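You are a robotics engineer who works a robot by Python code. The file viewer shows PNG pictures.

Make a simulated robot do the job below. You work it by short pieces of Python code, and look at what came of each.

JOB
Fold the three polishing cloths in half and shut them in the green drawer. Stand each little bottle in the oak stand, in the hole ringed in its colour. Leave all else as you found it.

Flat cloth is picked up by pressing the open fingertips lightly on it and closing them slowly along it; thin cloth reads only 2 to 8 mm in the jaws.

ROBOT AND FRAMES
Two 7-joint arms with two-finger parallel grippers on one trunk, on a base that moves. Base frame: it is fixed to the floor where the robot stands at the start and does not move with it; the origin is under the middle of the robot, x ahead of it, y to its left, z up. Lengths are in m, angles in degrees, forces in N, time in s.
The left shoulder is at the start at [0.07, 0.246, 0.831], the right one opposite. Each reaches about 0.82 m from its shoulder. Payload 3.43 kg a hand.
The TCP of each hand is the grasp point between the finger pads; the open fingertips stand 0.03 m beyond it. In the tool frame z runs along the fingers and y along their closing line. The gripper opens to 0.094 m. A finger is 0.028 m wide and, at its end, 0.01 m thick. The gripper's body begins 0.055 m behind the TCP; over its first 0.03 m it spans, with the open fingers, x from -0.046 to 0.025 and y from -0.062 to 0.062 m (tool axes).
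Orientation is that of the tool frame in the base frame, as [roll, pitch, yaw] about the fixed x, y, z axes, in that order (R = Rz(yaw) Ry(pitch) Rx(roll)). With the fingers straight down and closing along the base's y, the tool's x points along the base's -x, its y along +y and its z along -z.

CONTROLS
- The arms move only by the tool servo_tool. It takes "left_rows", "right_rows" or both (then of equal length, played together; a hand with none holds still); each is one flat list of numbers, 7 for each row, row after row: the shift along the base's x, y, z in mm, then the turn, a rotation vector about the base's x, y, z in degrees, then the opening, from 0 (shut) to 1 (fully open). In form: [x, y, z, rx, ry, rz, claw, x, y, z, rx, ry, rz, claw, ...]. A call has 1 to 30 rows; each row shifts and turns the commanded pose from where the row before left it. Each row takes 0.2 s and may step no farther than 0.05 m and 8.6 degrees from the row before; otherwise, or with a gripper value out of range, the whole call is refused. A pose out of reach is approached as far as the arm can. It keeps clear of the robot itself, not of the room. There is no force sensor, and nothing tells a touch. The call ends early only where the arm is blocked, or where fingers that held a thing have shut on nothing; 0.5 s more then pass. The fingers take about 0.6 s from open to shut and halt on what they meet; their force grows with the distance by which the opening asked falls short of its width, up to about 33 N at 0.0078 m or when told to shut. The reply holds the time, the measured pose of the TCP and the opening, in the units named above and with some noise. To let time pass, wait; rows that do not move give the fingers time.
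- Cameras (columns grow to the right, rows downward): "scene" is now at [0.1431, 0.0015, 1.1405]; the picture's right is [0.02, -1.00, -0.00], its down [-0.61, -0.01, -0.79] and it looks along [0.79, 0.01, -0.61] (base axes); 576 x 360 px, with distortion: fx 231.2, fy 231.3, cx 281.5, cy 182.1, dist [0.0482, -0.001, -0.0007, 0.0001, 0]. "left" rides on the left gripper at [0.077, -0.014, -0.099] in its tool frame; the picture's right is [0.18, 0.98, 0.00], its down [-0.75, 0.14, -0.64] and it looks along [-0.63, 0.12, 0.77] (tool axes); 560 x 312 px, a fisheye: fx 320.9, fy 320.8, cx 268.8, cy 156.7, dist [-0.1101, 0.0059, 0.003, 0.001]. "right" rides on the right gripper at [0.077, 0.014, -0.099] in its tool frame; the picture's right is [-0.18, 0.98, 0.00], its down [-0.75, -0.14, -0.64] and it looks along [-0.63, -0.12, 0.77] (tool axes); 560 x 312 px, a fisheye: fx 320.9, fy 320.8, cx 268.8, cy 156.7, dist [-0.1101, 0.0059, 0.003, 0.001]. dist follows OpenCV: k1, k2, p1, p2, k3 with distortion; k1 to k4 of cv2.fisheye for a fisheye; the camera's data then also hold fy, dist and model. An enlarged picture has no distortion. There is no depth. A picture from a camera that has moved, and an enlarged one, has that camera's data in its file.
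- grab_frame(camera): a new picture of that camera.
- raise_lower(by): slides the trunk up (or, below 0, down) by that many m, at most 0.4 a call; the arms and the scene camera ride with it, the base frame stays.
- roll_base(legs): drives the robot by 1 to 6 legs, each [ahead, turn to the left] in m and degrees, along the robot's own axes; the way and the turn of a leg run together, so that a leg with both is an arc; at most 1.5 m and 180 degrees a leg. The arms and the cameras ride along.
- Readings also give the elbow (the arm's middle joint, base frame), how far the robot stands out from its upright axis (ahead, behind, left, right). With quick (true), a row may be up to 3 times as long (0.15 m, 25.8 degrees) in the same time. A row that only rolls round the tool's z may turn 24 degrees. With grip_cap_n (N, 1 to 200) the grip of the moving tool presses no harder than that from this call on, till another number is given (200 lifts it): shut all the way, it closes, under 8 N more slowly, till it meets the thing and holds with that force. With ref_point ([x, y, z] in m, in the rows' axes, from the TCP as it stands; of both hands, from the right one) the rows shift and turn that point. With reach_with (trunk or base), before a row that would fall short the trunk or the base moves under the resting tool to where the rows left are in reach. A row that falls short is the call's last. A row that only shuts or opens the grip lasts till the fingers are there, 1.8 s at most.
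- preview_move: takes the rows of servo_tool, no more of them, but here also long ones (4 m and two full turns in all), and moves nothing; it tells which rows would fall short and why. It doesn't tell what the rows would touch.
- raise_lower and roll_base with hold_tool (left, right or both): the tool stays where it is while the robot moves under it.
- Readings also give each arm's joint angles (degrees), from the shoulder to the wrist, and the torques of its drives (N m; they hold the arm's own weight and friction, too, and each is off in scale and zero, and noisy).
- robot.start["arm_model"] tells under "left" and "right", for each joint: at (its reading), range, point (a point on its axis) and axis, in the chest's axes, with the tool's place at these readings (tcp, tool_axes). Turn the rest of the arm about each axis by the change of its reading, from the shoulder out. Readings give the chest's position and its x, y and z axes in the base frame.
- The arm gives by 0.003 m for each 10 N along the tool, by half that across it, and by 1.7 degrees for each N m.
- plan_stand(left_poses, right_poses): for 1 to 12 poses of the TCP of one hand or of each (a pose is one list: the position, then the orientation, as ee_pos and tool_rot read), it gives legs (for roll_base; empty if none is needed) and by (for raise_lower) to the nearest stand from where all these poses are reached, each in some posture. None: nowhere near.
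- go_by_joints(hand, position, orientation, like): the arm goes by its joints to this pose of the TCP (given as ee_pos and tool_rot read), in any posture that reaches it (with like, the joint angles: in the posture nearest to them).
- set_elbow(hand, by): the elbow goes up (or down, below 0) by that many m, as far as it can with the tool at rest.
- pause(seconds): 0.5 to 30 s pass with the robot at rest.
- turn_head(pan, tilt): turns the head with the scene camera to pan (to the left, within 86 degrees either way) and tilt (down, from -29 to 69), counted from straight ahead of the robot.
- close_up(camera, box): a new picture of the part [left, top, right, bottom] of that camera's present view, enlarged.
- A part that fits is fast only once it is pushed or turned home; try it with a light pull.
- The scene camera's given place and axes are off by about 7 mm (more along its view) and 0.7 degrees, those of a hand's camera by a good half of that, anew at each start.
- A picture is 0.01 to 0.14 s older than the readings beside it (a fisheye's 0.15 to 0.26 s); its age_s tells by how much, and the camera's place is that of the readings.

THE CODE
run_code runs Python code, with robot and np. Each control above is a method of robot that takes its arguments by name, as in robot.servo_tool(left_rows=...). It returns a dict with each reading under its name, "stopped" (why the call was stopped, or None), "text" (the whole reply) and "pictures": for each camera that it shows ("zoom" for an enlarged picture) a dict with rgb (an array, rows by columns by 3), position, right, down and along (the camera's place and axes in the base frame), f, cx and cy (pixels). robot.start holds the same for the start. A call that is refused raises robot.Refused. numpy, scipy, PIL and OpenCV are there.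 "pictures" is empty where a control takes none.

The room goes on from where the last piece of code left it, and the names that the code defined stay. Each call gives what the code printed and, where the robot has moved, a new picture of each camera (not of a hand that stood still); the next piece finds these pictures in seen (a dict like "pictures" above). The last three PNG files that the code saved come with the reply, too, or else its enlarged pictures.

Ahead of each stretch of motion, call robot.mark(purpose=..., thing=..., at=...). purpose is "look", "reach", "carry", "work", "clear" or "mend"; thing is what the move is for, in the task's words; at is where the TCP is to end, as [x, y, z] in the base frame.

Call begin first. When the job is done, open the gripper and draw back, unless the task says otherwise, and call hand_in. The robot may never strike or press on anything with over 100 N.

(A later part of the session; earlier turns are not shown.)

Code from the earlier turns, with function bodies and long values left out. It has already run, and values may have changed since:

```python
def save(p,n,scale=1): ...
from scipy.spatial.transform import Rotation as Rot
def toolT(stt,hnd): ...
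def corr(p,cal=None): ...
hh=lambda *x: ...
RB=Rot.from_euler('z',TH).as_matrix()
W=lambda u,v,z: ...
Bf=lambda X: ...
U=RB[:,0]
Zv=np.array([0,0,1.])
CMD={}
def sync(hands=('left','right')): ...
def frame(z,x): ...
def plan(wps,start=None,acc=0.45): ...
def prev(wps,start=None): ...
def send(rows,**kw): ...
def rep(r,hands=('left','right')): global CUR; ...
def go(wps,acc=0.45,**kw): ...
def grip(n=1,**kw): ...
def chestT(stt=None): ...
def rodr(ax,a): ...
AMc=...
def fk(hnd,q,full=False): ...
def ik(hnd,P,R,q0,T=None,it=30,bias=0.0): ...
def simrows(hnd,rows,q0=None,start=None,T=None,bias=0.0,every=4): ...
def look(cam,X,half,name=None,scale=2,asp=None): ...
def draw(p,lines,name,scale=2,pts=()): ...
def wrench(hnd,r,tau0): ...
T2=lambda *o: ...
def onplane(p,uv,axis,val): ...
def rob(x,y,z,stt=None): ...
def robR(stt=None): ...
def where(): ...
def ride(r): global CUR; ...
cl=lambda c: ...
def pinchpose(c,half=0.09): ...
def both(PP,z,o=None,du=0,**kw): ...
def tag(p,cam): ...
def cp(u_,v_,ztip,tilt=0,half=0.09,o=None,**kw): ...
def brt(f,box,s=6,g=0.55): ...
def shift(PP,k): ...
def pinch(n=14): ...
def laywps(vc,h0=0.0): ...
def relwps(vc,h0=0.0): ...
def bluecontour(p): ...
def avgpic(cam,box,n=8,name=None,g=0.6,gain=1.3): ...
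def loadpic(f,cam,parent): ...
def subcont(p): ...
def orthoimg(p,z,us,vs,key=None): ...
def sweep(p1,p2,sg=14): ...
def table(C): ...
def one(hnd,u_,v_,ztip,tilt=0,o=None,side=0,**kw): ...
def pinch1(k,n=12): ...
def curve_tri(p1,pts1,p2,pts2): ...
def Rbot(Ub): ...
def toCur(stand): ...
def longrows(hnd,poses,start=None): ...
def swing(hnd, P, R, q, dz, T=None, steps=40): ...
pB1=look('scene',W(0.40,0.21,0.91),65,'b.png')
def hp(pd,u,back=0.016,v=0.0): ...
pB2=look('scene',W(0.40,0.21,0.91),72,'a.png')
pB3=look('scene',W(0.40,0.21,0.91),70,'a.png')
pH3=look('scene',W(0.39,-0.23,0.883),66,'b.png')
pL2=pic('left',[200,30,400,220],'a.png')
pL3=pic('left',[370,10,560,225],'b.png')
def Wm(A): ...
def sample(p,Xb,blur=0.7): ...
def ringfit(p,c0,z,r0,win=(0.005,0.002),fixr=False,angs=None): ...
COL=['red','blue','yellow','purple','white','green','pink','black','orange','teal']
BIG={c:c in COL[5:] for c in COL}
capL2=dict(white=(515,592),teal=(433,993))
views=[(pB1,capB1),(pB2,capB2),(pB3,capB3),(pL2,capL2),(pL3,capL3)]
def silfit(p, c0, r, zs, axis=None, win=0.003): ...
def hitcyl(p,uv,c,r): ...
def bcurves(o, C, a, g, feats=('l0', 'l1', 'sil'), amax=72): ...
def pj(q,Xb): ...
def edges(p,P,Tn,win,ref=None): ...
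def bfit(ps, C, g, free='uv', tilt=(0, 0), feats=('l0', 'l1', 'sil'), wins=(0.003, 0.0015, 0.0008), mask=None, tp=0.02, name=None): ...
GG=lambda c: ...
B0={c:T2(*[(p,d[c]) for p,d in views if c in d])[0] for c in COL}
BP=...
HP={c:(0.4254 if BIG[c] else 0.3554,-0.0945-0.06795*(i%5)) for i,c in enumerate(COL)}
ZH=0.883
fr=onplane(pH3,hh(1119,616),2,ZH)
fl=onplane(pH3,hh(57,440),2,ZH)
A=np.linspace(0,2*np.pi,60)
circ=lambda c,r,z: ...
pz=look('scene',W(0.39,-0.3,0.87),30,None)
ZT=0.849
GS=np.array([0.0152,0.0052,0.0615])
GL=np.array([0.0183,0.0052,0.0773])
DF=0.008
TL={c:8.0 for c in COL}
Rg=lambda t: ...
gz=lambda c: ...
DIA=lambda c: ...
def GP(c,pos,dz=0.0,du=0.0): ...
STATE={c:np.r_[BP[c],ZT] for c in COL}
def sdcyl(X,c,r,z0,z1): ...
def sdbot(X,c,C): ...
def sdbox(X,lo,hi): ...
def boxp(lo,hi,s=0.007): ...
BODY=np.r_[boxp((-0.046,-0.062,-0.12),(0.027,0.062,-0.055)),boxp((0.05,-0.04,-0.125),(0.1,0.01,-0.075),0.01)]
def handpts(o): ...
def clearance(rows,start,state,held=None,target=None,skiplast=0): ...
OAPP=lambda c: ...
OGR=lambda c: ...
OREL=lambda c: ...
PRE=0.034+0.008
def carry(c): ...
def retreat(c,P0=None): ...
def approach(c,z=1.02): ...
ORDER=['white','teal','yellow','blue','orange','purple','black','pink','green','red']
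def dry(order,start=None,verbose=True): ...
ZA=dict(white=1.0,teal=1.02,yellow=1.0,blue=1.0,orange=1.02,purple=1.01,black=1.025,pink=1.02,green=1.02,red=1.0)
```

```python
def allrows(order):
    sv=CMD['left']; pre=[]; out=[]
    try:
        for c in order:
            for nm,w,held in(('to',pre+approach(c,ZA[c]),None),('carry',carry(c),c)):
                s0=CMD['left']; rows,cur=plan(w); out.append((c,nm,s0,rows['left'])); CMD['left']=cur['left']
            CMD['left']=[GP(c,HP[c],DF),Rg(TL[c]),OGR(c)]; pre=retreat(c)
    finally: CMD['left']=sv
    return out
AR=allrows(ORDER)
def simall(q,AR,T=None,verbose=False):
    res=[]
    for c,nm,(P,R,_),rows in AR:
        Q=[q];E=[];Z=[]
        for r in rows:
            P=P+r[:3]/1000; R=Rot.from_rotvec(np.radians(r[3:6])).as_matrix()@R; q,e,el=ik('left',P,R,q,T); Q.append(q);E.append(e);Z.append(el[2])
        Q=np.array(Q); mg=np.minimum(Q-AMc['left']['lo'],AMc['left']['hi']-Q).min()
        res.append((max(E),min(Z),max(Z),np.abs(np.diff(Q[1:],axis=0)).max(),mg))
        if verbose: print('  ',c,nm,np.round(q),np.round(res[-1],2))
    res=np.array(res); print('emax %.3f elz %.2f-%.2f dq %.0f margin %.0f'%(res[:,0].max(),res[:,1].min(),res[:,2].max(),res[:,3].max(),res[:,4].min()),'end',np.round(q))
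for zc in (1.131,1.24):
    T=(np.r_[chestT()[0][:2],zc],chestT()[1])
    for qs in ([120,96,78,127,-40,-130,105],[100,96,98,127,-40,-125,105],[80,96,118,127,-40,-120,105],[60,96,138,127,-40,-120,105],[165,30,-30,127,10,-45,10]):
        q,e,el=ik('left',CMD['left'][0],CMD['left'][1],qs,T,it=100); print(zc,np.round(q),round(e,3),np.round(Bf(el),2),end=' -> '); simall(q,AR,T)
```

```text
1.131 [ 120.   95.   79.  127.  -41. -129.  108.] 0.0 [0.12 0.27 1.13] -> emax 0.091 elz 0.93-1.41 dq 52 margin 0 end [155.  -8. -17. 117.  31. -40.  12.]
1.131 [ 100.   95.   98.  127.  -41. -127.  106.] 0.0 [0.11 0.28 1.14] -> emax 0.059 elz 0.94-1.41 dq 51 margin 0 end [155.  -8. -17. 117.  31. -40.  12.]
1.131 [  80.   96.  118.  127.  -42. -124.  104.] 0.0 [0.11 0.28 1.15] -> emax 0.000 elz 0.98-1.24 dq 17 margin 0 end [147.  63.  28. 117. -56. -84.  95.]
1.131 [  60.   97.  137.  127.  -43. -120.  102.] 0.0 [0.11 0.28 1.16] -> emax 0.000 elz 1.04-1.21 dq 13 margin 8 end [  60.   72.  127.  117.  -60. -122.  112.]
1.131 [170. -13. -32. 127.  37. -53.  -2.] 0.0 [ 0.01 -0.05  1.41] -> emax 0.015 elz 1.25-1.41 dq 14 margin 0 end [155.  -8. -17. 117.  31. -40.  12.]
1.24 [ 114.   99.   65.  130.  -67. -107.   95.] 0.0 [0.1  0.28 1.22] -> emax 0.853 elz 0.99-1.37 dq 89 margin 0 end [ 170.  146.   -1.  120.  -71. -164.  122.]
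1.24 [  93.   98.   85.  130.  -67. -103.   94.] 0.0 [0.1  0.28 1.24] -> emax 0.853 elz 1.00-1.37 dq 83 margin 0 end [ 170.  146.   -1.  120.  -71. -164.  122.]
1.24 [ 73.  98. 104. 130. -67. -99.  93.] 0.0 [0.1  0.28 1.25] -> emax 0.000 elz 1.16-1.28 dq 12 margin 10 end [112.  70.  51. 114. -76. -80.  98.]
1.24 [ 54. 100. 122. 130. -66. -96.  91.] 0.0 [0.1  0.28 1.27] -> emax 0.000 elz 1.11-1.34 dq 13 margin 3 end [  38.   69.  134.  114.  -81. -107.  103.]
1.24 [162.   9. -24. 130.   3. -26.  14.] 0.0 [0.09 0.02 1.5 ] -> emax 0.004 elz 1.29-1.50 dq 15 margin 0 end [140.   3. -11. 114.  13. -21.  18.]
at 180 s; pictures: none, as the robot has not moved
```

```python
q=np.array(CUR['left_joint angles']); P,R,_=CMD['left']; q,e,el0=ik('left',P,R,q); print(np.round(q),np.round(Bf(el0),3),np.round(Bf(CUR['left_elbow']),3))
for k in range(140):
    p_,r_,pts,axs=fk('left',q,True); J=np.r_[np.cross(axs,p_-pts).T,0.3*axs.T]; n=np.linalg.svd(J)[2][-1]; n*=-np.sign(n[0])
    q,e,el=ik('left',P,R,q+n)
    if k%8==7 or (58<q[0]<80 and k%4==3):
        print(np.round(q),np.round(el[2]-el0[2],4),end=' ')
        if q[0]<80: simall(q,AR)
        else: print()
```

```text
[ 142.   96.   58.  127.  -40. -133.  110.] [0.12  0.272 1.118] [0.12  0.273 1.118]
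[ 136.   95.   64.  127.  -40. -132.  110.] 0.0029 
[ 130.   95.   69.  127.  -40. -131.  109.] 0.0055 
[ 125.   95.   75.  127.  -41. -130.  108.] 0.008 
[ 119.   95.   80.  127.  -41. -129.  108.] 0.0103 
[ 113.   95.   86.  127.  -41. -129.  107.] 0.0126 
[ 107.   95.   91.  127.  -41. -128.  107.] 0.0148 
[ 102.   95.   97.  127.  -41. -127.  107.] 0.017 
[  96.   95.  102.  127.  -41. -127.  106.] 0.0193 
[  90.   95.  108.  127.  -42. -126.  106.] 0.0217 
[  85.   95.  113.  127.  -42. -125.  105.] 0.0242 
[  79.   96.  119.  127.  -42. -124.  105.] 0.027 emax 0.000 elz 0.98-1.24 dq 17 margin 0 end [147.  63.  28. 117. -56. -84.  95.]
[  76.   96.  122.  127.  -42. -124.  104.] 0.0285 emax 0.000 elz 1.02-1.20 dq 13 margin 9 end [133.  71.  46. 117. -59. -95. 100.]
[  73.   96.  124.  127.  -42. -123.  104.] 0.0301 emax 0.000 elz 1.05-1.18 dq 13 margin 9 end [ 118.   74.   63.  117.  -59. -101.  103.]
[  70.   96.  127.  127.  -42. -123.  104.] 0.0318 emax 0.000 elz 1.06-1.18 dq 13 margin 9 end [ 106.   75.   76.  117.  -60. -105.  104.]
[  67.   96.  130.  127.  -42. -122.  103.] 0.0336 emax 0.000 elz 1.06-1.19 dq 13 margin 9 end [  95.   76.   88.  117.  -60. -109.  106.]
[  64.   97.  133.  127.  -42. -122.  103.] 0.0357 emax 0.000 elz 1.06-1.20 dq 13 margin 9 end [  84.   75.  100.  117.  -60. -112.  107.]
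[  62.   97.  135.  127.  -42. -121.  102.] 0.0378 emax 0.000 elz 1.05-1.21 dq 13 margin 9 end [  71.   74.  114.  117.  -60. -117.  109.]
[  59.   97.  138.  127.  -43. -120.  102.] 0.0402 emax 0.000 elz 1.04-1.22 dq 14 margin 2 end [  55.   71.  133.  117.  -60. -125.  113.]
[  56.   98.  140.  127.  -43. -120.  101.] 0.0428 emax 0.000 elz 1.02-1.23 dq 15 margin 0 end [  53.   71.  135.  117.  -60. -126.  113.]
[  50.   99.  146.  127.  -43. -118.  100.] 0.0492 emax 0.000 elz 1.02-1.23 dq 18 margin 0 end [  53.   71.  135.  117.  -60. -126.  113.]
[  45.  100.  150.  127.  -43. -115.   99.] 0.0572 emax 0.000 elz 1.02-1.23 dq 18 margin -3 end [  53.   71.  135.  117.  -60. -126.  113.]
at 180 s; pictures: none, as the robot has not moved
```

```python
robot.mark(purpose='reach',thing='white bottle',at=[float(x) for x in GP('white',BP['white'])])
r=robot.set_elbow(hand='left',by=0.033); ride(r); print(r['text'][:300]); print(r['left_joint angles'],np.round(Bf(r['left_elbow']),3),np.round(Bf(r['left_ee_pos']),4))
AR=allrows(ORDER); simall(np.array(r['left_joint angles']),AR)
```

```text
stopped None where [ -0.2174  -0.1531 -29.9776] chest [0.4999, -0.3787, 1.1321] [41.9, 47.9]
time_s: 182.1
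left_ee_pos: [0.9834, -0.1175, 1.0402]
left_tool_rot: [179.9, 7.8, -168.5]
left_width: 0.0583
left_joint angles: [85.2, 95.5, 112.5, 127.2, -42.1, -124.6, 104.8]
left_joint torques: [4.4, 1.06, 5.43, -0.89, -0.12, -0.02, -0.07]
left_elbow: [0.732, 0.111, 1.143]
right_ee_pos: [0.8219, -
[85.2, 95.5, 112.5, 127.2, -42.1, -124.6, 104.8] [0.112 0.277 1.143] [0.3099 0.0014 1.0402]
emax 0.041 elz 0.95-1.39 dq 41 margin 0 end [155.  -8. -17. 117.  31. -40.  13.]
at 182 s; pictures: scene
```

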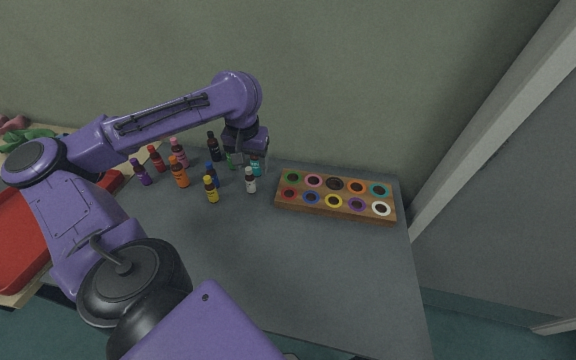

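```python
c='white'
robot.mark(purpose='reach',thing='white bottle',at=[float(x) for x in GP(c,BP[c])])
w=approach(c,1.0); rows,_=plan(w); print(clearance(rows['left'],CMD['left'],STATE)); qs=simrows('left',rows['left'],every=0); print('sim',np.round(qs))
r=go(w)
def hpic(Xb,half=75,name=None): return look('left',Wm(Xb),half,name)
pg=hpic([BP[c][0]-0.012,BP[c][1],ZT+0.03],70,None)
def fmask(p,P,K):
    # leave out what the fingers hide
    Pt,Rt=toolT(p['st'],'left'); t=(Wm(P)-Pt)@Rt; o=(np.array(corr(p)['position'])-Pt)@Rt; hw=p['st']['left_width']/2
    s=np.linspace(0,1,60)[:,None,None]; X=t[None]*(1-s)+o*s
    return ~((np.abs(X[...,0])<0.016)&(X[...,2]<0.034)&(np.abs(X[...,1])>hw-0.0025)&(np.abs(X[...,1])<hw+0.02)).any(0)
x,i=bfit([pg],np.r_[BP[c],ZT],GG(c),mask=fmask,name='a%d.png'); print(np.round(x[:5],4),i,BP[c])
x,i=bfit([pg],np.r_[BP[c],ZT],GG(c),mask=fmask,free='uvzab'); print(np.round(x[:5],4),i,BP[c])
```

```text
fing-white 10@5
sim [ 79.  96.  97. 118. -68. -97.  82.]
t 183.8 stopped None chest z 1.1321
  left uvz [0.366  0.0325 0.9229] err mm [-0.1 -0.   0.4] deg 0.3 w 0.0493 q [80.1, 95.9, 95.8, 118.1, -67.9, -97.5, 82.6] tau [4.59, 1.74, 5.77, -0.14, -0.17, 0.08, -0.04] elb [0.11 0.28 1.14]
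[0.3686 0.0323 0.849  0.     0.    ] [{'l0': 13, 'l1': 28, 's-1': 18, 's+1': 22}] (0.3688, 0.0325)
[ 0.3691  0.0324  0.8493 -0.0098 -0.0025] [{'l0': 31, 'l1': 28, 's-1': 17, 's+1': 22}] (0.3688, 0.0325)
at 184 s; pictures: scene, left, a0.png
```

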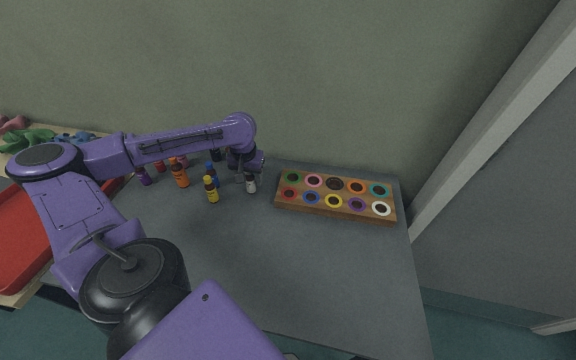

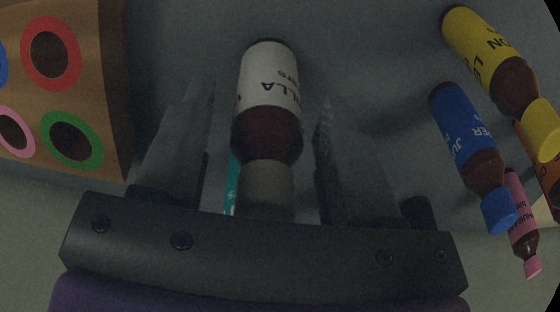

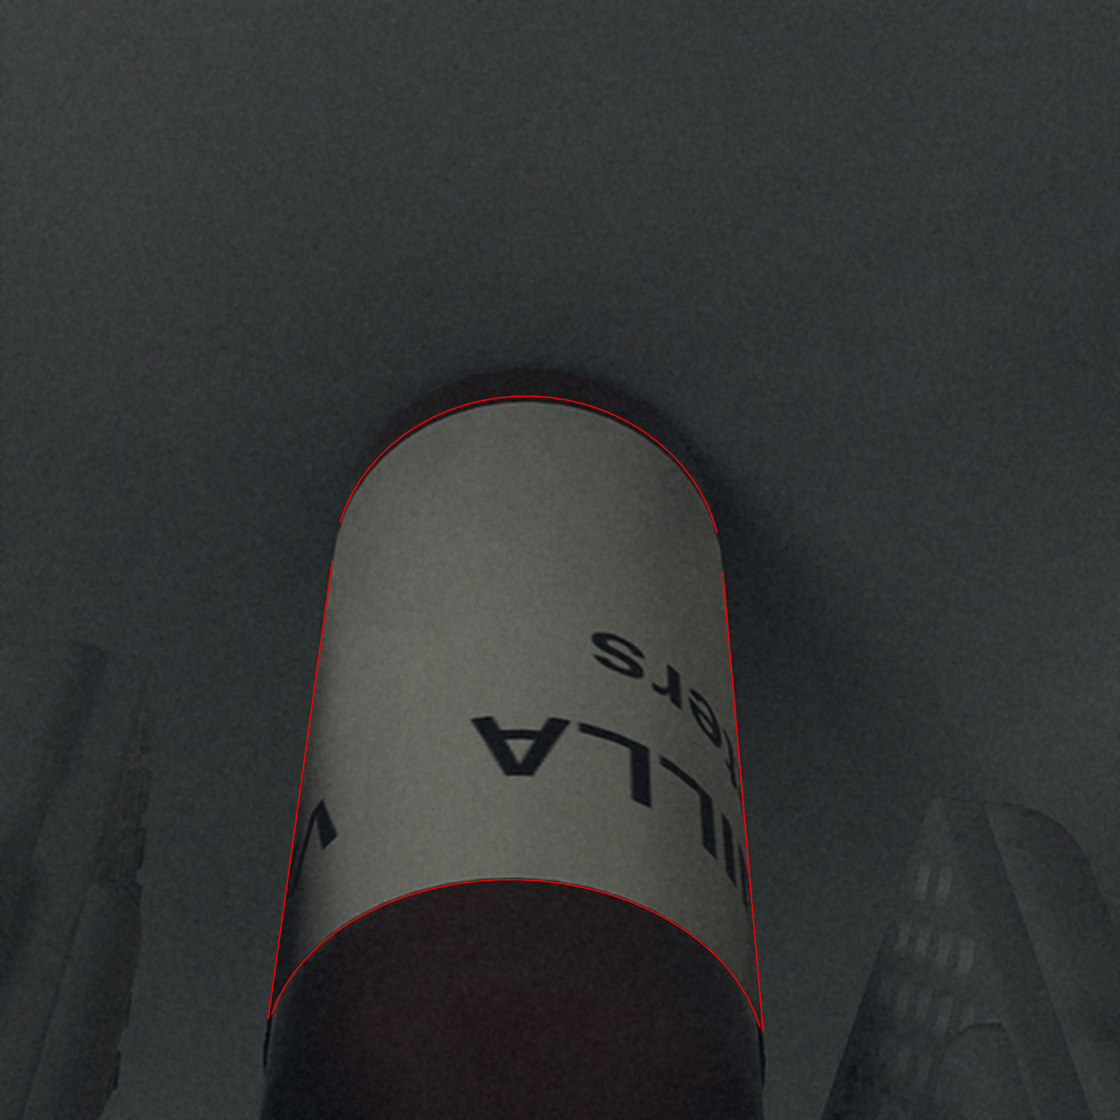

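```python
x,i=bfit([pg,pL2],np.r_[BP[c],ZT],GG(c),mask=fmask,free='uvr01'); print('two views',np.round(x,4),i)
pr=hpic([0.39,-0.11,ZH],70)
for k in('red','green','blue','pink'):
    o=ringfit(pr,HP[k],ZH,0.0291 if BIG[k] else 0.0261,win=(0.003,0.0015))
    if o: print(k,np.round((o[0][:2]-HP[k])*1000,2),round(o[1]*1000,2),o[2])
r=grip(left=OGR(c)); zg=Bf(r['left_ee_pos'])[2]
robot.mark(purpose='carry',thing='white bottle',at=[float(x) for x in GP(c,HP[c],DF)])
w=carry(c); rows,_=plan(w); qs=simrows('left',rows['left'],every=0); print('sim',np.round(qs))
pv=prev(w)
if 'every row is in reach' in pv['text'] and 0.025<r['left_width']<0.032:
    r=go(w)
    def hmask(p,P,K): return fmask(p,P,K)
    def measure(c,zg,name=None,scene=True):
        T=Bf(CUR['left_ee_pos']); C=np.r_[HP[c],ZT+T[2]-zg]; out={}
        ps=[hpic([C[0]-0.008,C[1],C[2]+0.02],85)]+([look('scene',Wm(C+[0,0,0.015]),32)] if scene else [])
        for k,p in enumerate(ps):
            x,i=bfit([p],C,GG(c),mask=fmask,free='uvab',tp=0.05)
            o=Bf(corr(p)['position']); a0=np.degrees(np.arctan2(o[1]-C[1],o[0]-C[0]))
            h=ringfit(p,HP[c],ZH,0.0291 if BIG[c] else 0.0261,win=(0.003,0.0012),angs=a0+np.arange(-116,117,3))
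            print(p['cam'],'bottle',np.round(x[:5],4),i,'ring',np.round(h[0][:2],4),round(h[1]*1000,2),h[2],'-> hole-bottle mm',np.round((h[0][:2]-x[:2])*1000,2))
            out[p['cam']]=(x,h,p)
            if name:
                P,_,K=bcurves(o,x[:3],np.r_[x[3:5],1],x[5:]); draw(p,[Wm(P[K==k_]) for k_ in dict.fromkeys(K)]+[circ(h[0],h[1],ZH)],name%k)
        return out
    m=measure(c,zg,'m%d.png')
```

```text
two views [0.3686 0.0324 0.849  0.     0.     0.0152 0.0058 0.0614] [{'l0': 31, 'l1': 28, 's-1': 18, 's+1': 22}, {'l0': 31, 'l1': 31, 's-1': 20, 's+1': 19}]
red [0.16 1.12] 25.82 90
green [-0.4   0.93] 28.88 90
blue [-0.09  1.72] 25.97 33
pink [-0.47  1.53] 28.8 89
t 184.5 stopped None chest z 1.1321
  left uvz [0.3661 0.0324 0.9228] err mm [-0.  -0.1  0.3] deg 0.3 w 0.0292 q [80.1, 95.9, 95.8, 118.1, -67.9, -97.4, 82.5] tau [4.85, 1.97, 5.61, 0.85, -0.11, 0.03, -0.03] elb [0.11 0.28 1.14]
sim [  87.   23.   97.   75.  -63. -116.  120.]
13 rows; every row is in reach
t 187.7 stopped None chest z 1.1308
  left uvz [ 0.3526 -0.3667  0.9639] err mm [-0.1 -0.4 -0.6] deg 0.1 w 0.0292 q [87.9, 22.7, 96.7, 74.8, -63.1, -115.2, 119.4] tau [13.96, -0.37, 5.99, 0.58, -0.16, 0.0, -0.09] elb [ 0.25 -0.04  1.12]
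left bottle [ 0.3553 -0.3667  0.8901  0.0029  0.    ] [{'l0': 28, 'l1': 21, 's-1': 10, 's+1': 3}] ring [ 0.3552 -0.368 ] 25.97 78 -> hole-bottle mm [-0.1  -1.33]
scene bottle [ 0.3534 -0.3672  0.8901  0.0006  0.0008] [{'l0': 30, 'l1': 20, 's-1': 5, 's+1': 12}] ring [ 0.3538 -0.3667] 26.16 78 -> hole-bottle mm [0.45 0.51]
at 188 s; pictures: scene, left, m0.png, m1.png
```

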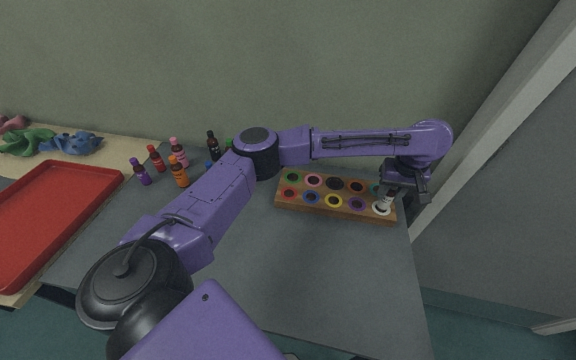

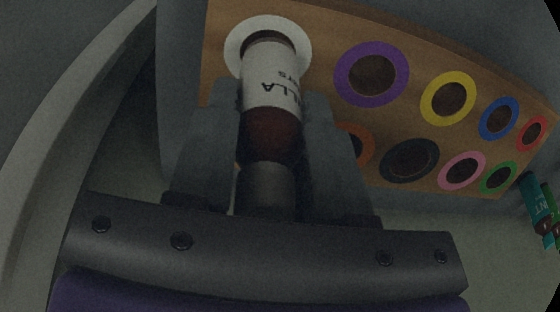

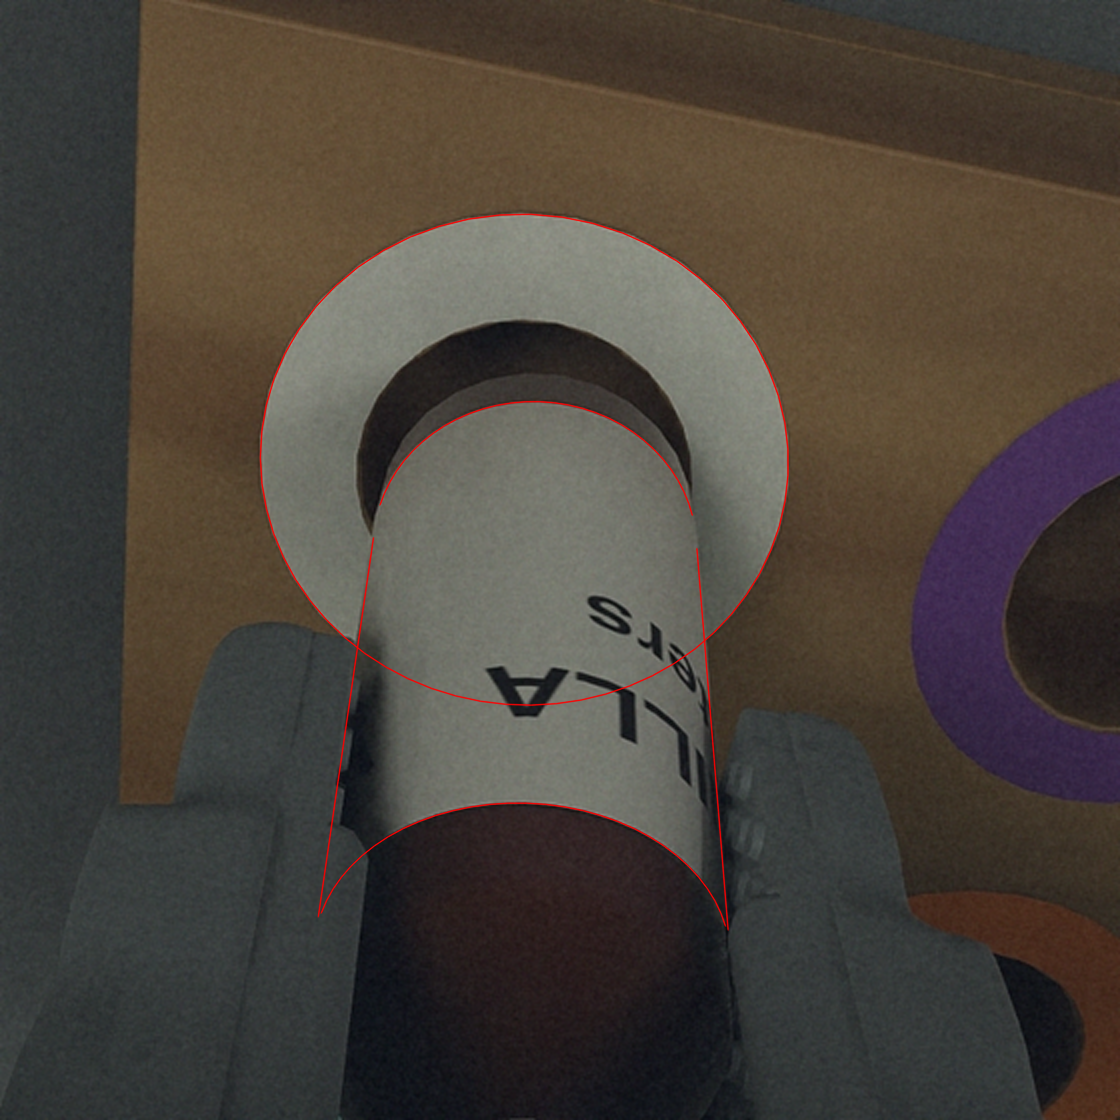

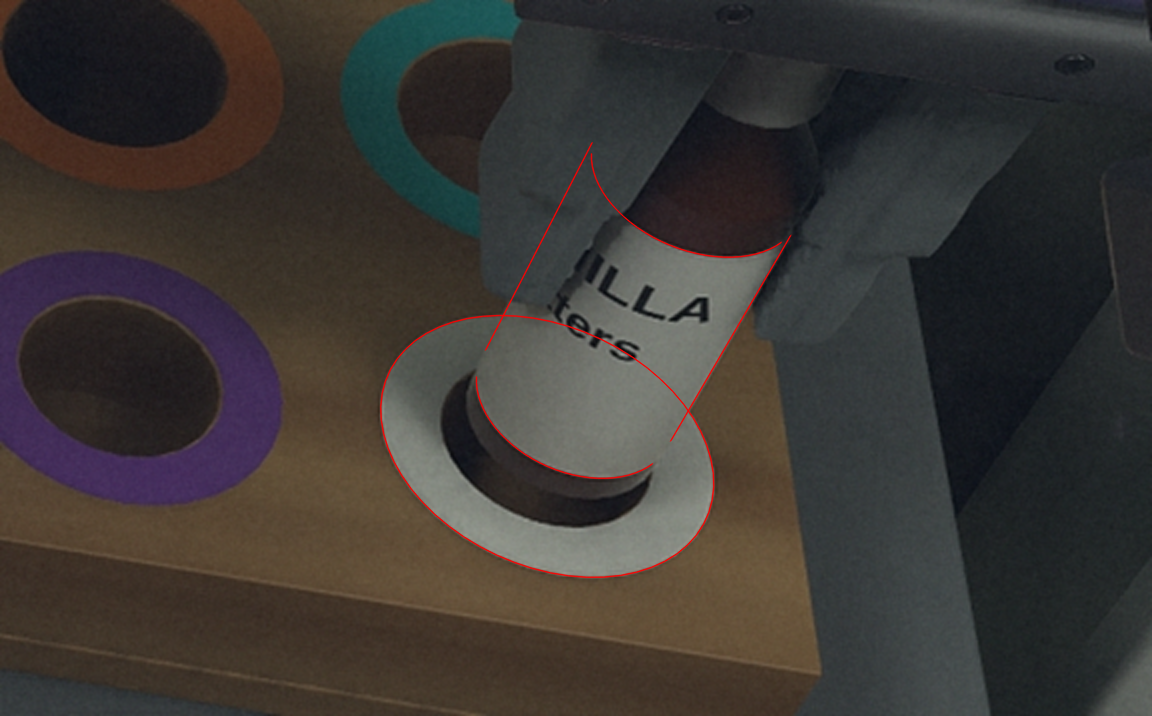

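```python
print({k:v for k,v in m['left'][2].items() if k not in('rgb','_g','st','Rm')})
m2=measure(c,zg)
print({k:v for k,v in m2['left'][2].items() if k not in('rgb','_g','st','Rm')})
pr=hpic([0.39,-0.28,ZH],110)
for k in('purple','yellow','black','blue','pink'):
    o=ringfit(pr,HP[k],ZH,0.0291 if BIG[k] else 0.0261,win=(0.003,0.0015))
    if o: print(k,np.round((o[0][:2]-HP[k])*1000,2),round(o[1]*1000,2),o[2])
print(Bf(corr(m2['left'][2])['position']),Bf(corr(m2['scene'][2])['position']))
```

```text
{'position': array([ 1.0177, -0.5008,  1.0527]), 'right': array([-0.3825,  0.9236, -0.0251]), 'down': array([0.6131, 0.2741, 0.7409]), 'along': array([ 0.6912,  0.268 , -0.6711]), 'f': 903.7, 'cx': 264.6, 'cy': 545.7, 'age_s': 0.214, 'cam': 'left'}
left bottle [ 0.3553 -0.3667  0.8901  0.003  -0.0007] [{'l0': 27, 'l1': 20, 's-1': 10, 's+1': 3}] ring [ 0.3552 -0.368 ] 25.97 78 -> hole-bottle mm [-0.09 -1.35]
scene bottle [ 0.3534 -0.3673  0.8901  0.0006  0.0014] [{'l0': 30, 'l1': 20, 's-1': 3, 's+1': 12}] ring [ 0.3538 -0.3667] 26.17 78 -> hole-bottle mm [0.45 0.54]
{'position': array([ 1.0177, -0.5008,  1.0527]), 'right': array([-0.3825,  0.9236, -0.0251]), 'down': array([0.6131, 0.2741, 0.7409]), 'along': array([ 0.6912,  0.268 , -0.6711]), 'f': 903.7, 'cx': 264.6, 'cy': 545.7, 'age_s': 0.214, 'cam': 'left'}
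purple [-0.27 -2.25] 25.95 90
yellow [-0.24 -2.63] 25.94 90
black [-0.63 -2.59] 28.95 89
blue [-0.22 -3.06] 25.95 58
pink [-0.6  -2.98] 28.96 89
[ 0.2652 -0.3813  1.0482] [-0.0957 -0.1589  1.4351]
at 188 s; pictures: 465_zoom.png, 467_zoom.png, 469_zoom.png
```

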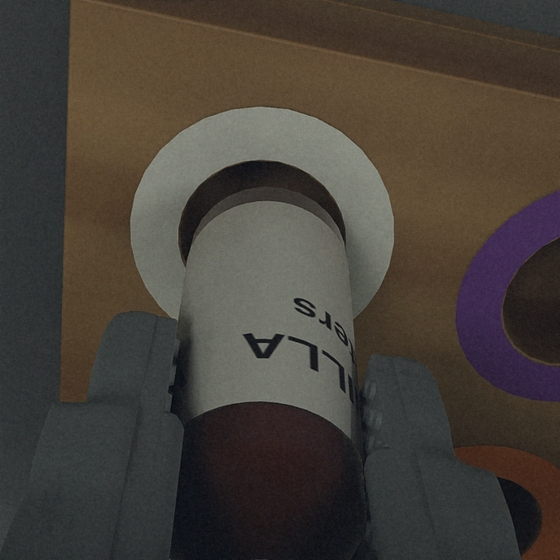

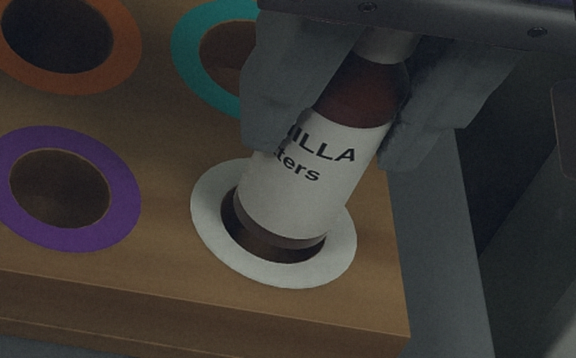

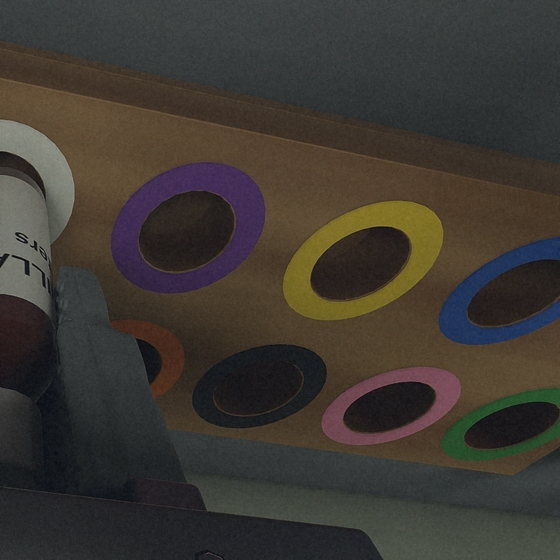

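```python
print(m2['scene'][2]['age_s'])
d=np.array([0.0002,0.0003]); h=np.array(HP[c])+d
r=go([dict(left=(GP(c,h,0.027),None,None),v=0.006)])
e=Bf(r['left_ee_pos'])-Bf(CMD['left'][0])
if abs(e[2])<0.0012:
    r=go([dict(left=(GP(c,h,0.013),None,None),v=0.01),dict(left=(GP(c,h,0.0075),None,None),v=0.004)])
ps=look('scene',W(*HP[c],0.90),40,'a.png')
```

```text
0.023
t 188.7 stopped None chest z 1.1308
  left uvz [ 0.3536 -0.3661  0.9497] err mm [ 0.7 -0.1  0.2] deg 0.1 w 0.0292 q [86.8, 22.9, 96.0, 74.9, -64.9, -113.1, 118.3] tau [14.17, 0.16, 6.09, 1.4, -0.19, 0.0, -0.01] elb [ 0.25 -0.04  1.12]
t 189.8 stopped None chest z 1.1369
  left uvz [ 0.3527 -0.3662  0.9327] err mm [-0.2 -0.2  2.7] deg 0.2 w 0.0292 q [83.0, 22.7, 97.6, 74.8, -69.0, -111.9, 117.6] tau [12.41, -1.18, 4.51, 0.31, 0.0, 0.14, -0.06] elb [ 0.25 -0.04  1.11]
at 190 s; pictures: scene, left, a.png
```

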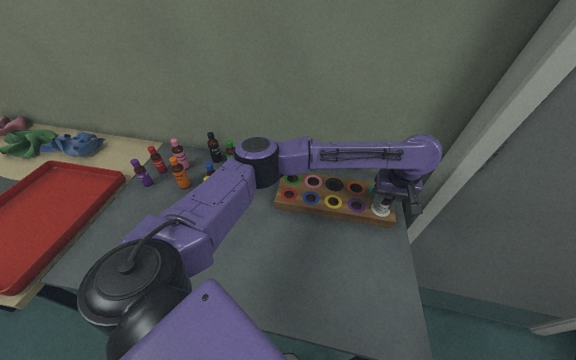

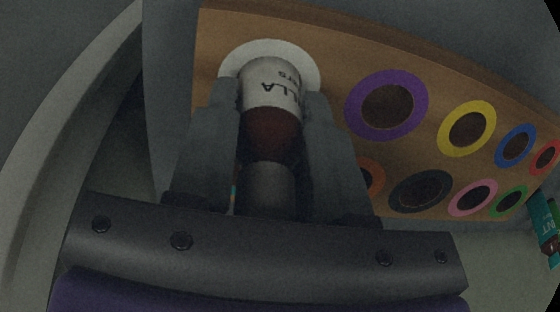

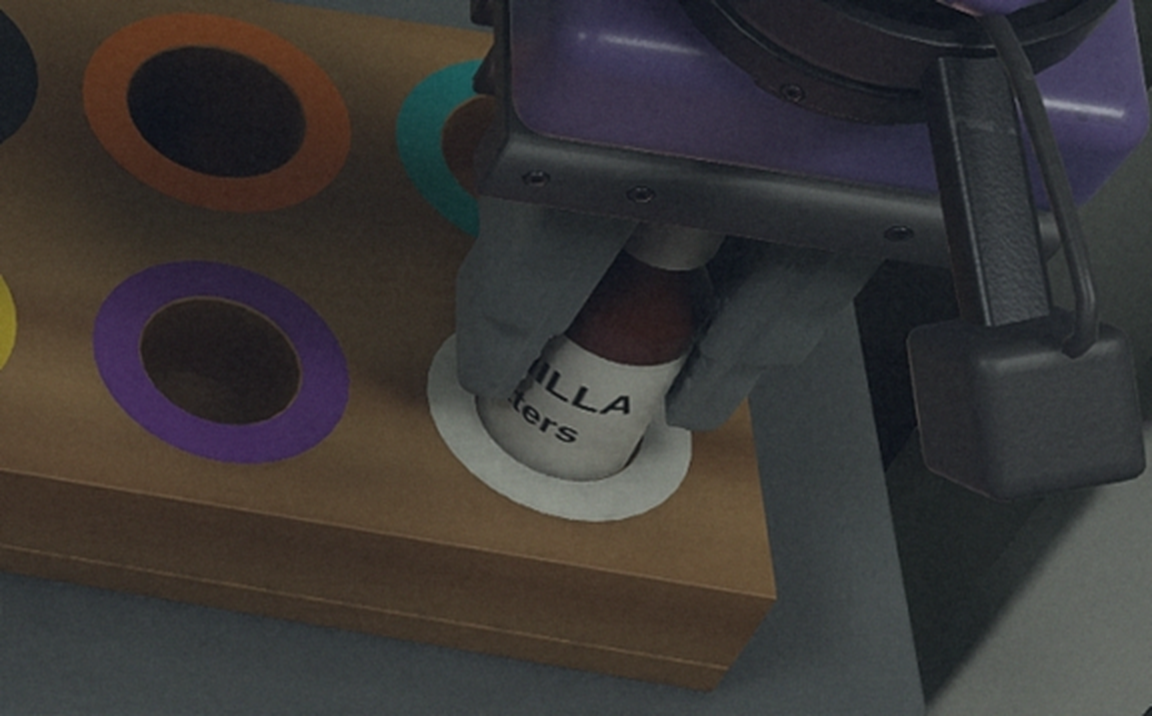

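```python
DF=0.0095
def go_open(o,wps,acc=0.45):
    # let go, then the path, in one call
    CMD['left'][2]=o; rows,cur=plan(wps,acc=acc); rows['left']=np.r_[[[0,0,0,0,0,0,o]],rows['left']]
    r=send(rows); CMD['left']=cur['left']; rep(r,['left'])
    if r['stopped']: print(r['text']); sync(['left']); raise RuntimeError('stopped')
    return r
def simcheck(w,held=None):
    rows,_=plan(w); P,R,_o=CMD['left']; q=np.array(CUR['left_joint angles']); Z=[];E=[];Q=[]
    for r_ in rows['left']:
        P=P+r_[:3]/1000; R=Rot.from_rotvec(np.radians(r_[3:6])).as_matrix()@R; q,e,el=ik('left',P,R,q); Z.append(el[2]);E.append(e);Q.append(q)
    Q=np.array(Q); mg=np.minimum(Q-AMc['left']['lo'],AMc['left']['hi']-Q).min()
    print('sim',np.round(q),'elbow z min %.2f e %.3f margin %.0f |'%(min(Z),max(E),mg),clearance(rows['left'],CMD['left'],STATE,held))
    return min(Z)>1.0 and max(E)<0.002 and 'every row is in reach' in prev(w)['text']
def next_bottle(done,c):
    STATE[done]=np.r_[HP[done],ZT+DF]; o0=CMD['left'][2]; CMD['left'][2]=OREL(done)
    w=retreat(done,CMD['left'][0])[1:]+approach(c,ZA[c]); ok=simcheck(w); CMD['left'][2]=o0
    if not ok: raise RuntimeError('check')
    robot.mark(purpose='clear',thing=done+' bottle',at=[float(x) for x in w[1]['left'][0]])
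    r=grip(left=OREL(done))
    robot.mark(purpose='reach',thing=c+' bottle',at=[float(x) for x in GP(c,BP[c])])
    r=go(w)
    pg=hpic([BP[c][0]-0.012,BP[c][1],ZT+0.035],80,None)
    x,i=bfit([pg],np.r_[BP[c],ZT],GG(c),mask=fmask,free='uvz'); print(c,'seen off by mm',np.round((x[:3]-np.r_[BP[c],ZT])*1000,1),i)
    p=look('scene',W(*HP[done],0.90),45,None); x2,i2=bfit([p],np.r_[np.array(HP[done])-[0.00135,0],ZT+DF],GG(done),free='uvz',feats=('l1','sil'),mask=lambda p,P,K:P[:,2]>ZH+0.004)
    print(done,'stands at',np.round(x2[:3],4),i2); save(p,'a.png',1)
    return x
x=next_bottle('white','teal')
```

```text
sim [  77.   85.  102.   98.  -66. -100.   74.] elbow z min 1.11 e 0.000 margin 34 | fing-white 6@0, fing-teal 10@15, fing-stand 16@0
16 rows; every row is in reach
t 191.0 stopped None chest z 1.1367
  left uvz [ 0.3526 -0.3659  0.9298] err mm [-0.4  0.1 -0.2] deg 0.2 w 0.0428 q [82.8, 22.8, 97.4, 75.1, -69.3, -111.5, 117.6] tau [15.22, 0.29, 5.49, 1.17, 0.0, -0.1, -0.06] elb [ 0.25 -0.04  1.11]
t 194.7 stopped None chest z 1.1363
  left uvz [0.4469 0.0373 0.9345] err mm [0.2 0.3 0. ] deg 0.3 w 0.0569 q [82.6, 84.7, 95.7, 98.0, -65.6, -99.8, 74.4] tau [7.14, 1.73, 6.03, 0.07, -0.15, 0.06, -0.04] elb [0.16 0.24 1.13]
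teal seen off by mm [ 0.3  0.2 -1.5] [{'l0': 31, 'l1': 28, 's-1': 22, 's+1': 20}]
white stands at [ 0.3543 -0.3673  0.8579] [{'l1': 31, 's-1': 8, 's+1': 7}]
at 195 s; pictures: scene, left, a.png
```

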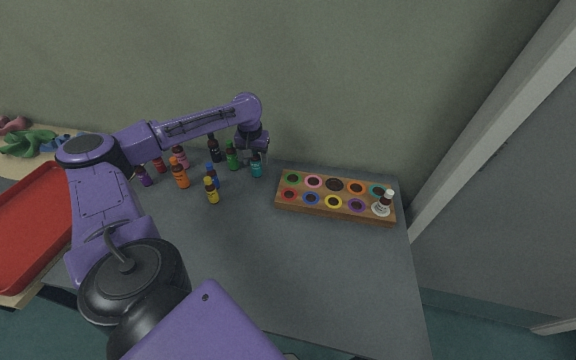

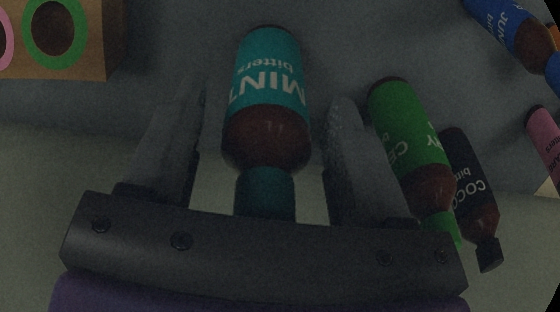

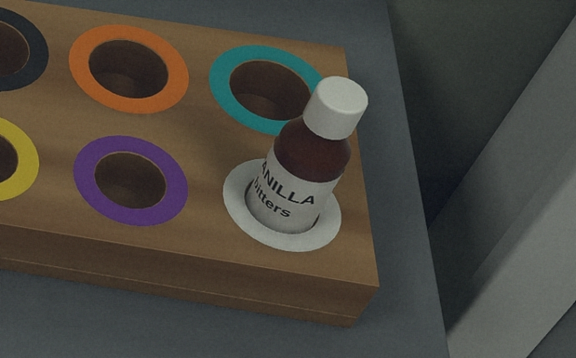

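```python
GS[1]=0.0057; GL[1]=0.0057
def pick_carry(c,name=None):
    global zg
    o0=CMD['left'][2]; CMD['left'][2]=OGR(c); w=carry(c); ok=simcheck(w,c); CMD['left'][2]=o0
    if not ok: raise RuntimeError('check')
    r=grip(left=OGR(c)); zg=Bf(r['left_ee_pos'])[2]
    if abs(r['left_width']-(DIA(c)-0.001))>0.002: raise RuntimeError('grip width')
    robot.mark(purpose='carry',thing=c+' bottle',at=[float(x) for x in GP(c,HP[c],DF)])
    r=go(w); m=measure(c,zg,name)
    a=np.array(HP[c])-m['left'][0][:2]; b=m['scene'][1][0][:2]-m['scene'][0][:2]
    print('offset by arm',np.round(a*1000,2),'by scene',np.round(b*1000,2)); return m,a,b
c='teal'; m,a,b=pick_carry(c,'m%d.png')
```

```text
sim [  90.   17.   95.   54.  -64. -111.  103.] elbow z min 1.13 e 0.000 margin 40 | bot-stand 8@12
13 rows; every row is in reach
t 195.4 stopped None chest z 1.1363
  left uvz [0.447  0.0373 0.9344] err mm [ 0.3  0.3 -0.1] deg 0.3 w 0.0353 q [82.6, 84.6, 95.7, 97.9, -65.6, -99.8, 74.4] tau [7.18, 1.11, 6.31, 0.39, -0.15, -0.04, -0.03] elb [0.16 0.24 1.13]
t 198.6 stopped None chest z 1.1373
  left uvz [ 0.423  -0.3667  0.9765] err mm [ 0.2 -0.4  0. ] deg 0.2 w 0.0353 q [89.0, 16.5, 97.6, 54.1, -65.3, -112.8, 103.9] tau [16.35, -0.66, 4.72, 0.44, -0.27, 0.05, -0.1] elb [ 0.24 -0.07  1.14]
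left bottle [ 0.4249 -0.3667  0.8911  0.0036  0.0016] [{'l0': 26, 'l1': 22, 's-1': 13, 's+1': 7}] ring [ 0.4257 -0.367 ] 29.09 78 -> hole-bottle mm [ 0.73 -0.25]
scene bottle [ 0.4229 -0.3671  0.8911  0.0061 -0.0003] [{'l0': 27, 'l1': 23, 's-1': 8, 's+1': 11}] ring [ 0.4237 -0.3665] 29.02 52 -> hole-bottle mm [0.88 0.52]
offset by arm [0.48 0.41] by scene [0.88 0.52]
at 199 s; pictures: scene, left, m0.png, m1.png
```

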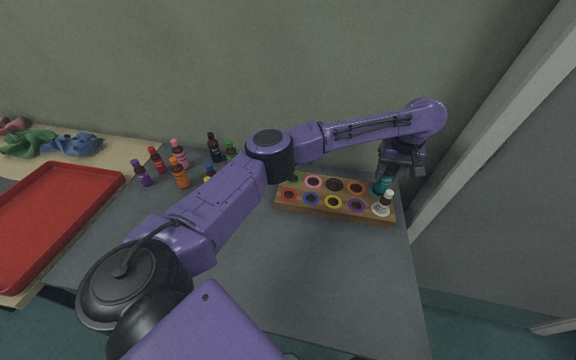

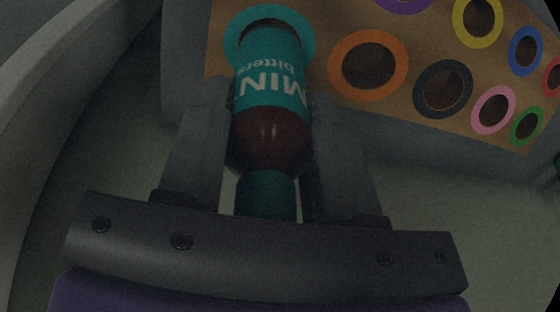

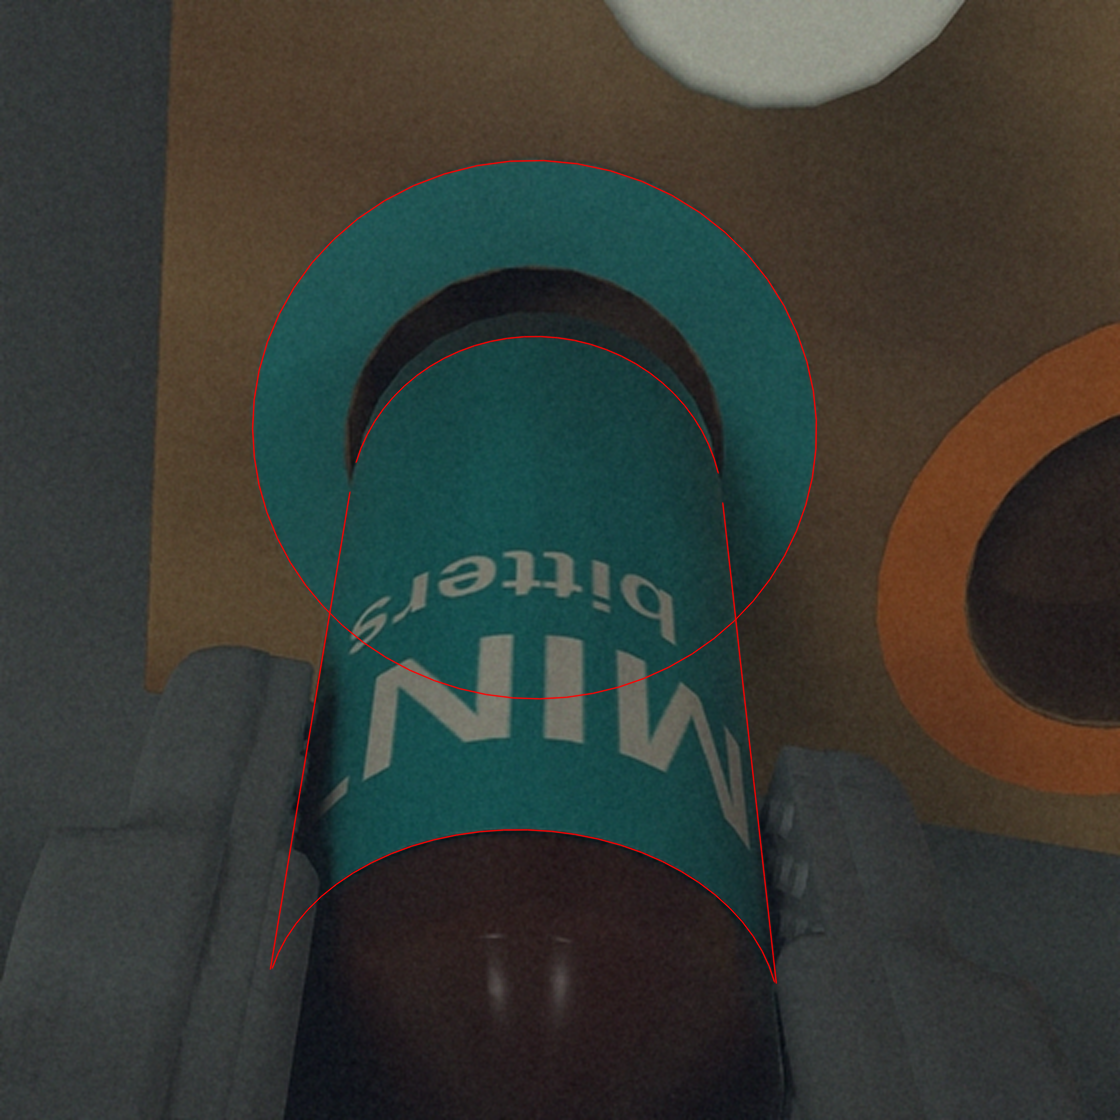

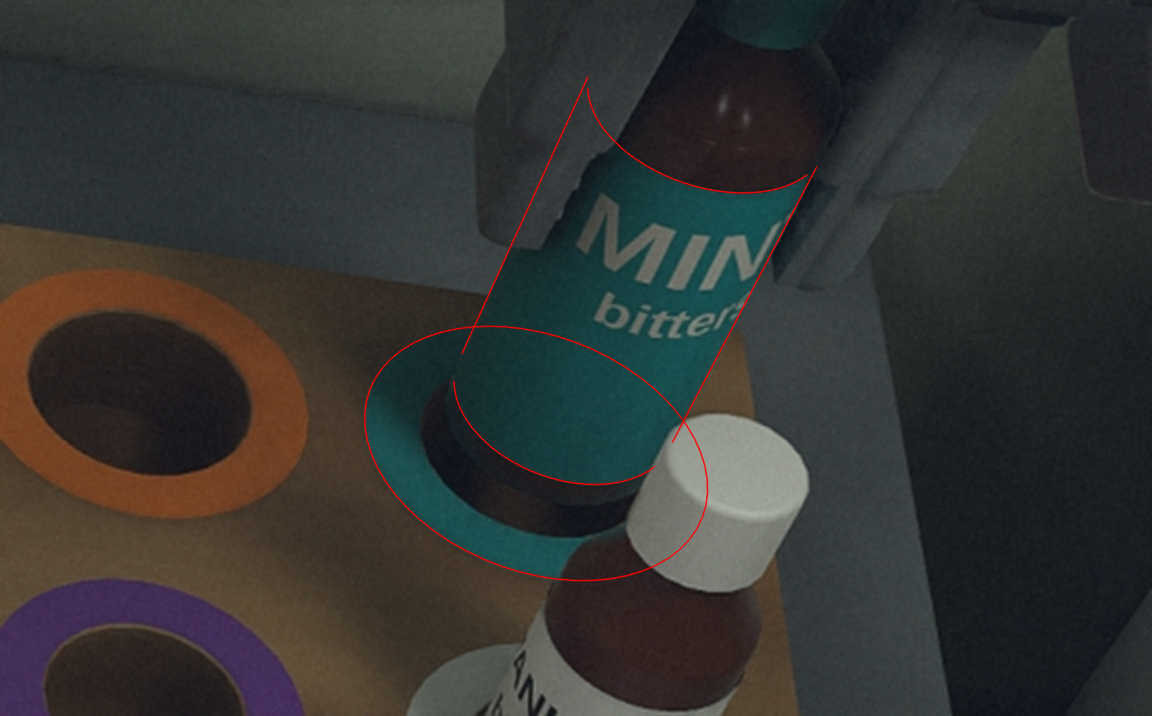

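```python
def insert(c,off):
    e0=Bf(CUR['left_ee_pos'])-Bf(CMD['left'][0]); d=off+0.7*(e0[:2]-np.array([0.0003,-0.0001])); print('correction mm',np.round(d*1000,2))
    if np.abs(d).max()>0.003: raise RuntimeError('large')
    h=np.array(HP[c])+d; z0=zg-gz(c)
    r=go([dict(left=(GP(c,h,0.027+z0),None,None),v=0.006)]); e=Bf(r['left_ee_pos'])-Bf(CMD['left'][0])
    if e[2]>0.0015: raise RuntimeError('lag at the mouth')
    r=go([dict(left=(GP(c,h,0.013+z0),None,None),v=0.01),dict(left=(GP(c,h,0.0085+z0),None,None),v=0.004)]); e=Bf(r['left_ee_pos'])-Bf(CMD['left'][0])
    p=hpic([HP[c][0]-0.01,HP[c][1],0.915],80); zb=ZT+Bf(r['left_ee_pos'])[2]-zg
    x,i=bfit([p],np.r_[HP[c],zb],GG(c),mask=lambda p,P,K:fmask(p,P,K)&(P[:,2]>ZH+0.005),free='uvz',feats=('l1','sil')); print('bottom by arm %.4f, by picture'%zb,np.round(x[:3],4),i)
    if e[2]>0.004 or x[2]>0.863: raise RuntimeError('not down')
insert(c,(a+b)/2)
x=next_bottle('teal','yellow')
```

```text
correction mm [0.63 0.29]
t 199.7 stopped None chest z 1.1373
  left uvz [ 0.4234 -0.3667  0.9613] err mm [-0.  -0.7 -0.1] deg 0.2 w 0.0353 q [87.9, 16.6, 96.7, 54.2, -66.6, -110.6, 102.9] tau [15.62, -0.13, 5.24, 0.55, -0.16, -0.01, -0.08] elb [ 0.24 -0.07  1.13]
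t 200.9 stopped None chest z 1.1305
  left uvz [ 0.4236 -0.3662  0.9444] err mm [ 0.2 -0.2  1.5] deg 0.2 w 0.0353 q [87.3, 16.8, 95.9, 54.3, -67.4, -108.9, 102.1] tau [14.76, -0.49, 4.43, 0.61, 0.05, -0.12, -0.06] elb [ 0.24 -0.07  1.12]
bottom by arm 0.8590, by picture [ 0.4259 -0.3662  0.8589] [{'l1': 22, 's-1': 5, 's+1': 0}]
sim [ 100.  121.   79.  127.  -68. -103.   69.] elbow z min 1.10 e 0.000 margin 10 | fing-teal 6@0, fing-yellow 10@18
19 rows; every row is in reach
t 201.4 stopped None chest z 1.1304
  left uvz [ 0.4237 -0.3663  0.943 ] err mm [ 0.4 -0.3  0.1] deg 0.2 w 0.0493 q [87.2, 16.8, 95.8, 54.3, -67.5, -108.8, 102.1] tau [16.05, 0.67, 5.21, 1.02, -0.1, 0.02, -0.04] elb [ 0.24 -0.07  1.12]
t 205.8 stopped None chest z 1.1322
  left uvz [0.3071 0.1379 0.9224] err mm [ 0.4  0.1 -0.1] deg 0.2 w 0.0493 q [101.4, 120.6, 78.3, 126.8, -68.1, -103.6, 69.2] tau [1.36, -2.91, 5.65, 0.62, -0.09, 0.08, -0.1] elb [-0.01  0.31  1.1 ]
yellow seen off by mm [ 0.4 -0.4 -2.1] [{'l0': 31, 'l1': 29, 's-1': 22, 's+1': 22}]
teal stands at [ 0.4278 -0.3682  0.8555] [{'l1': 31, 's-1': 10, 's+1': 7}]
at 206 s; pictures: scene, left, a.png
```

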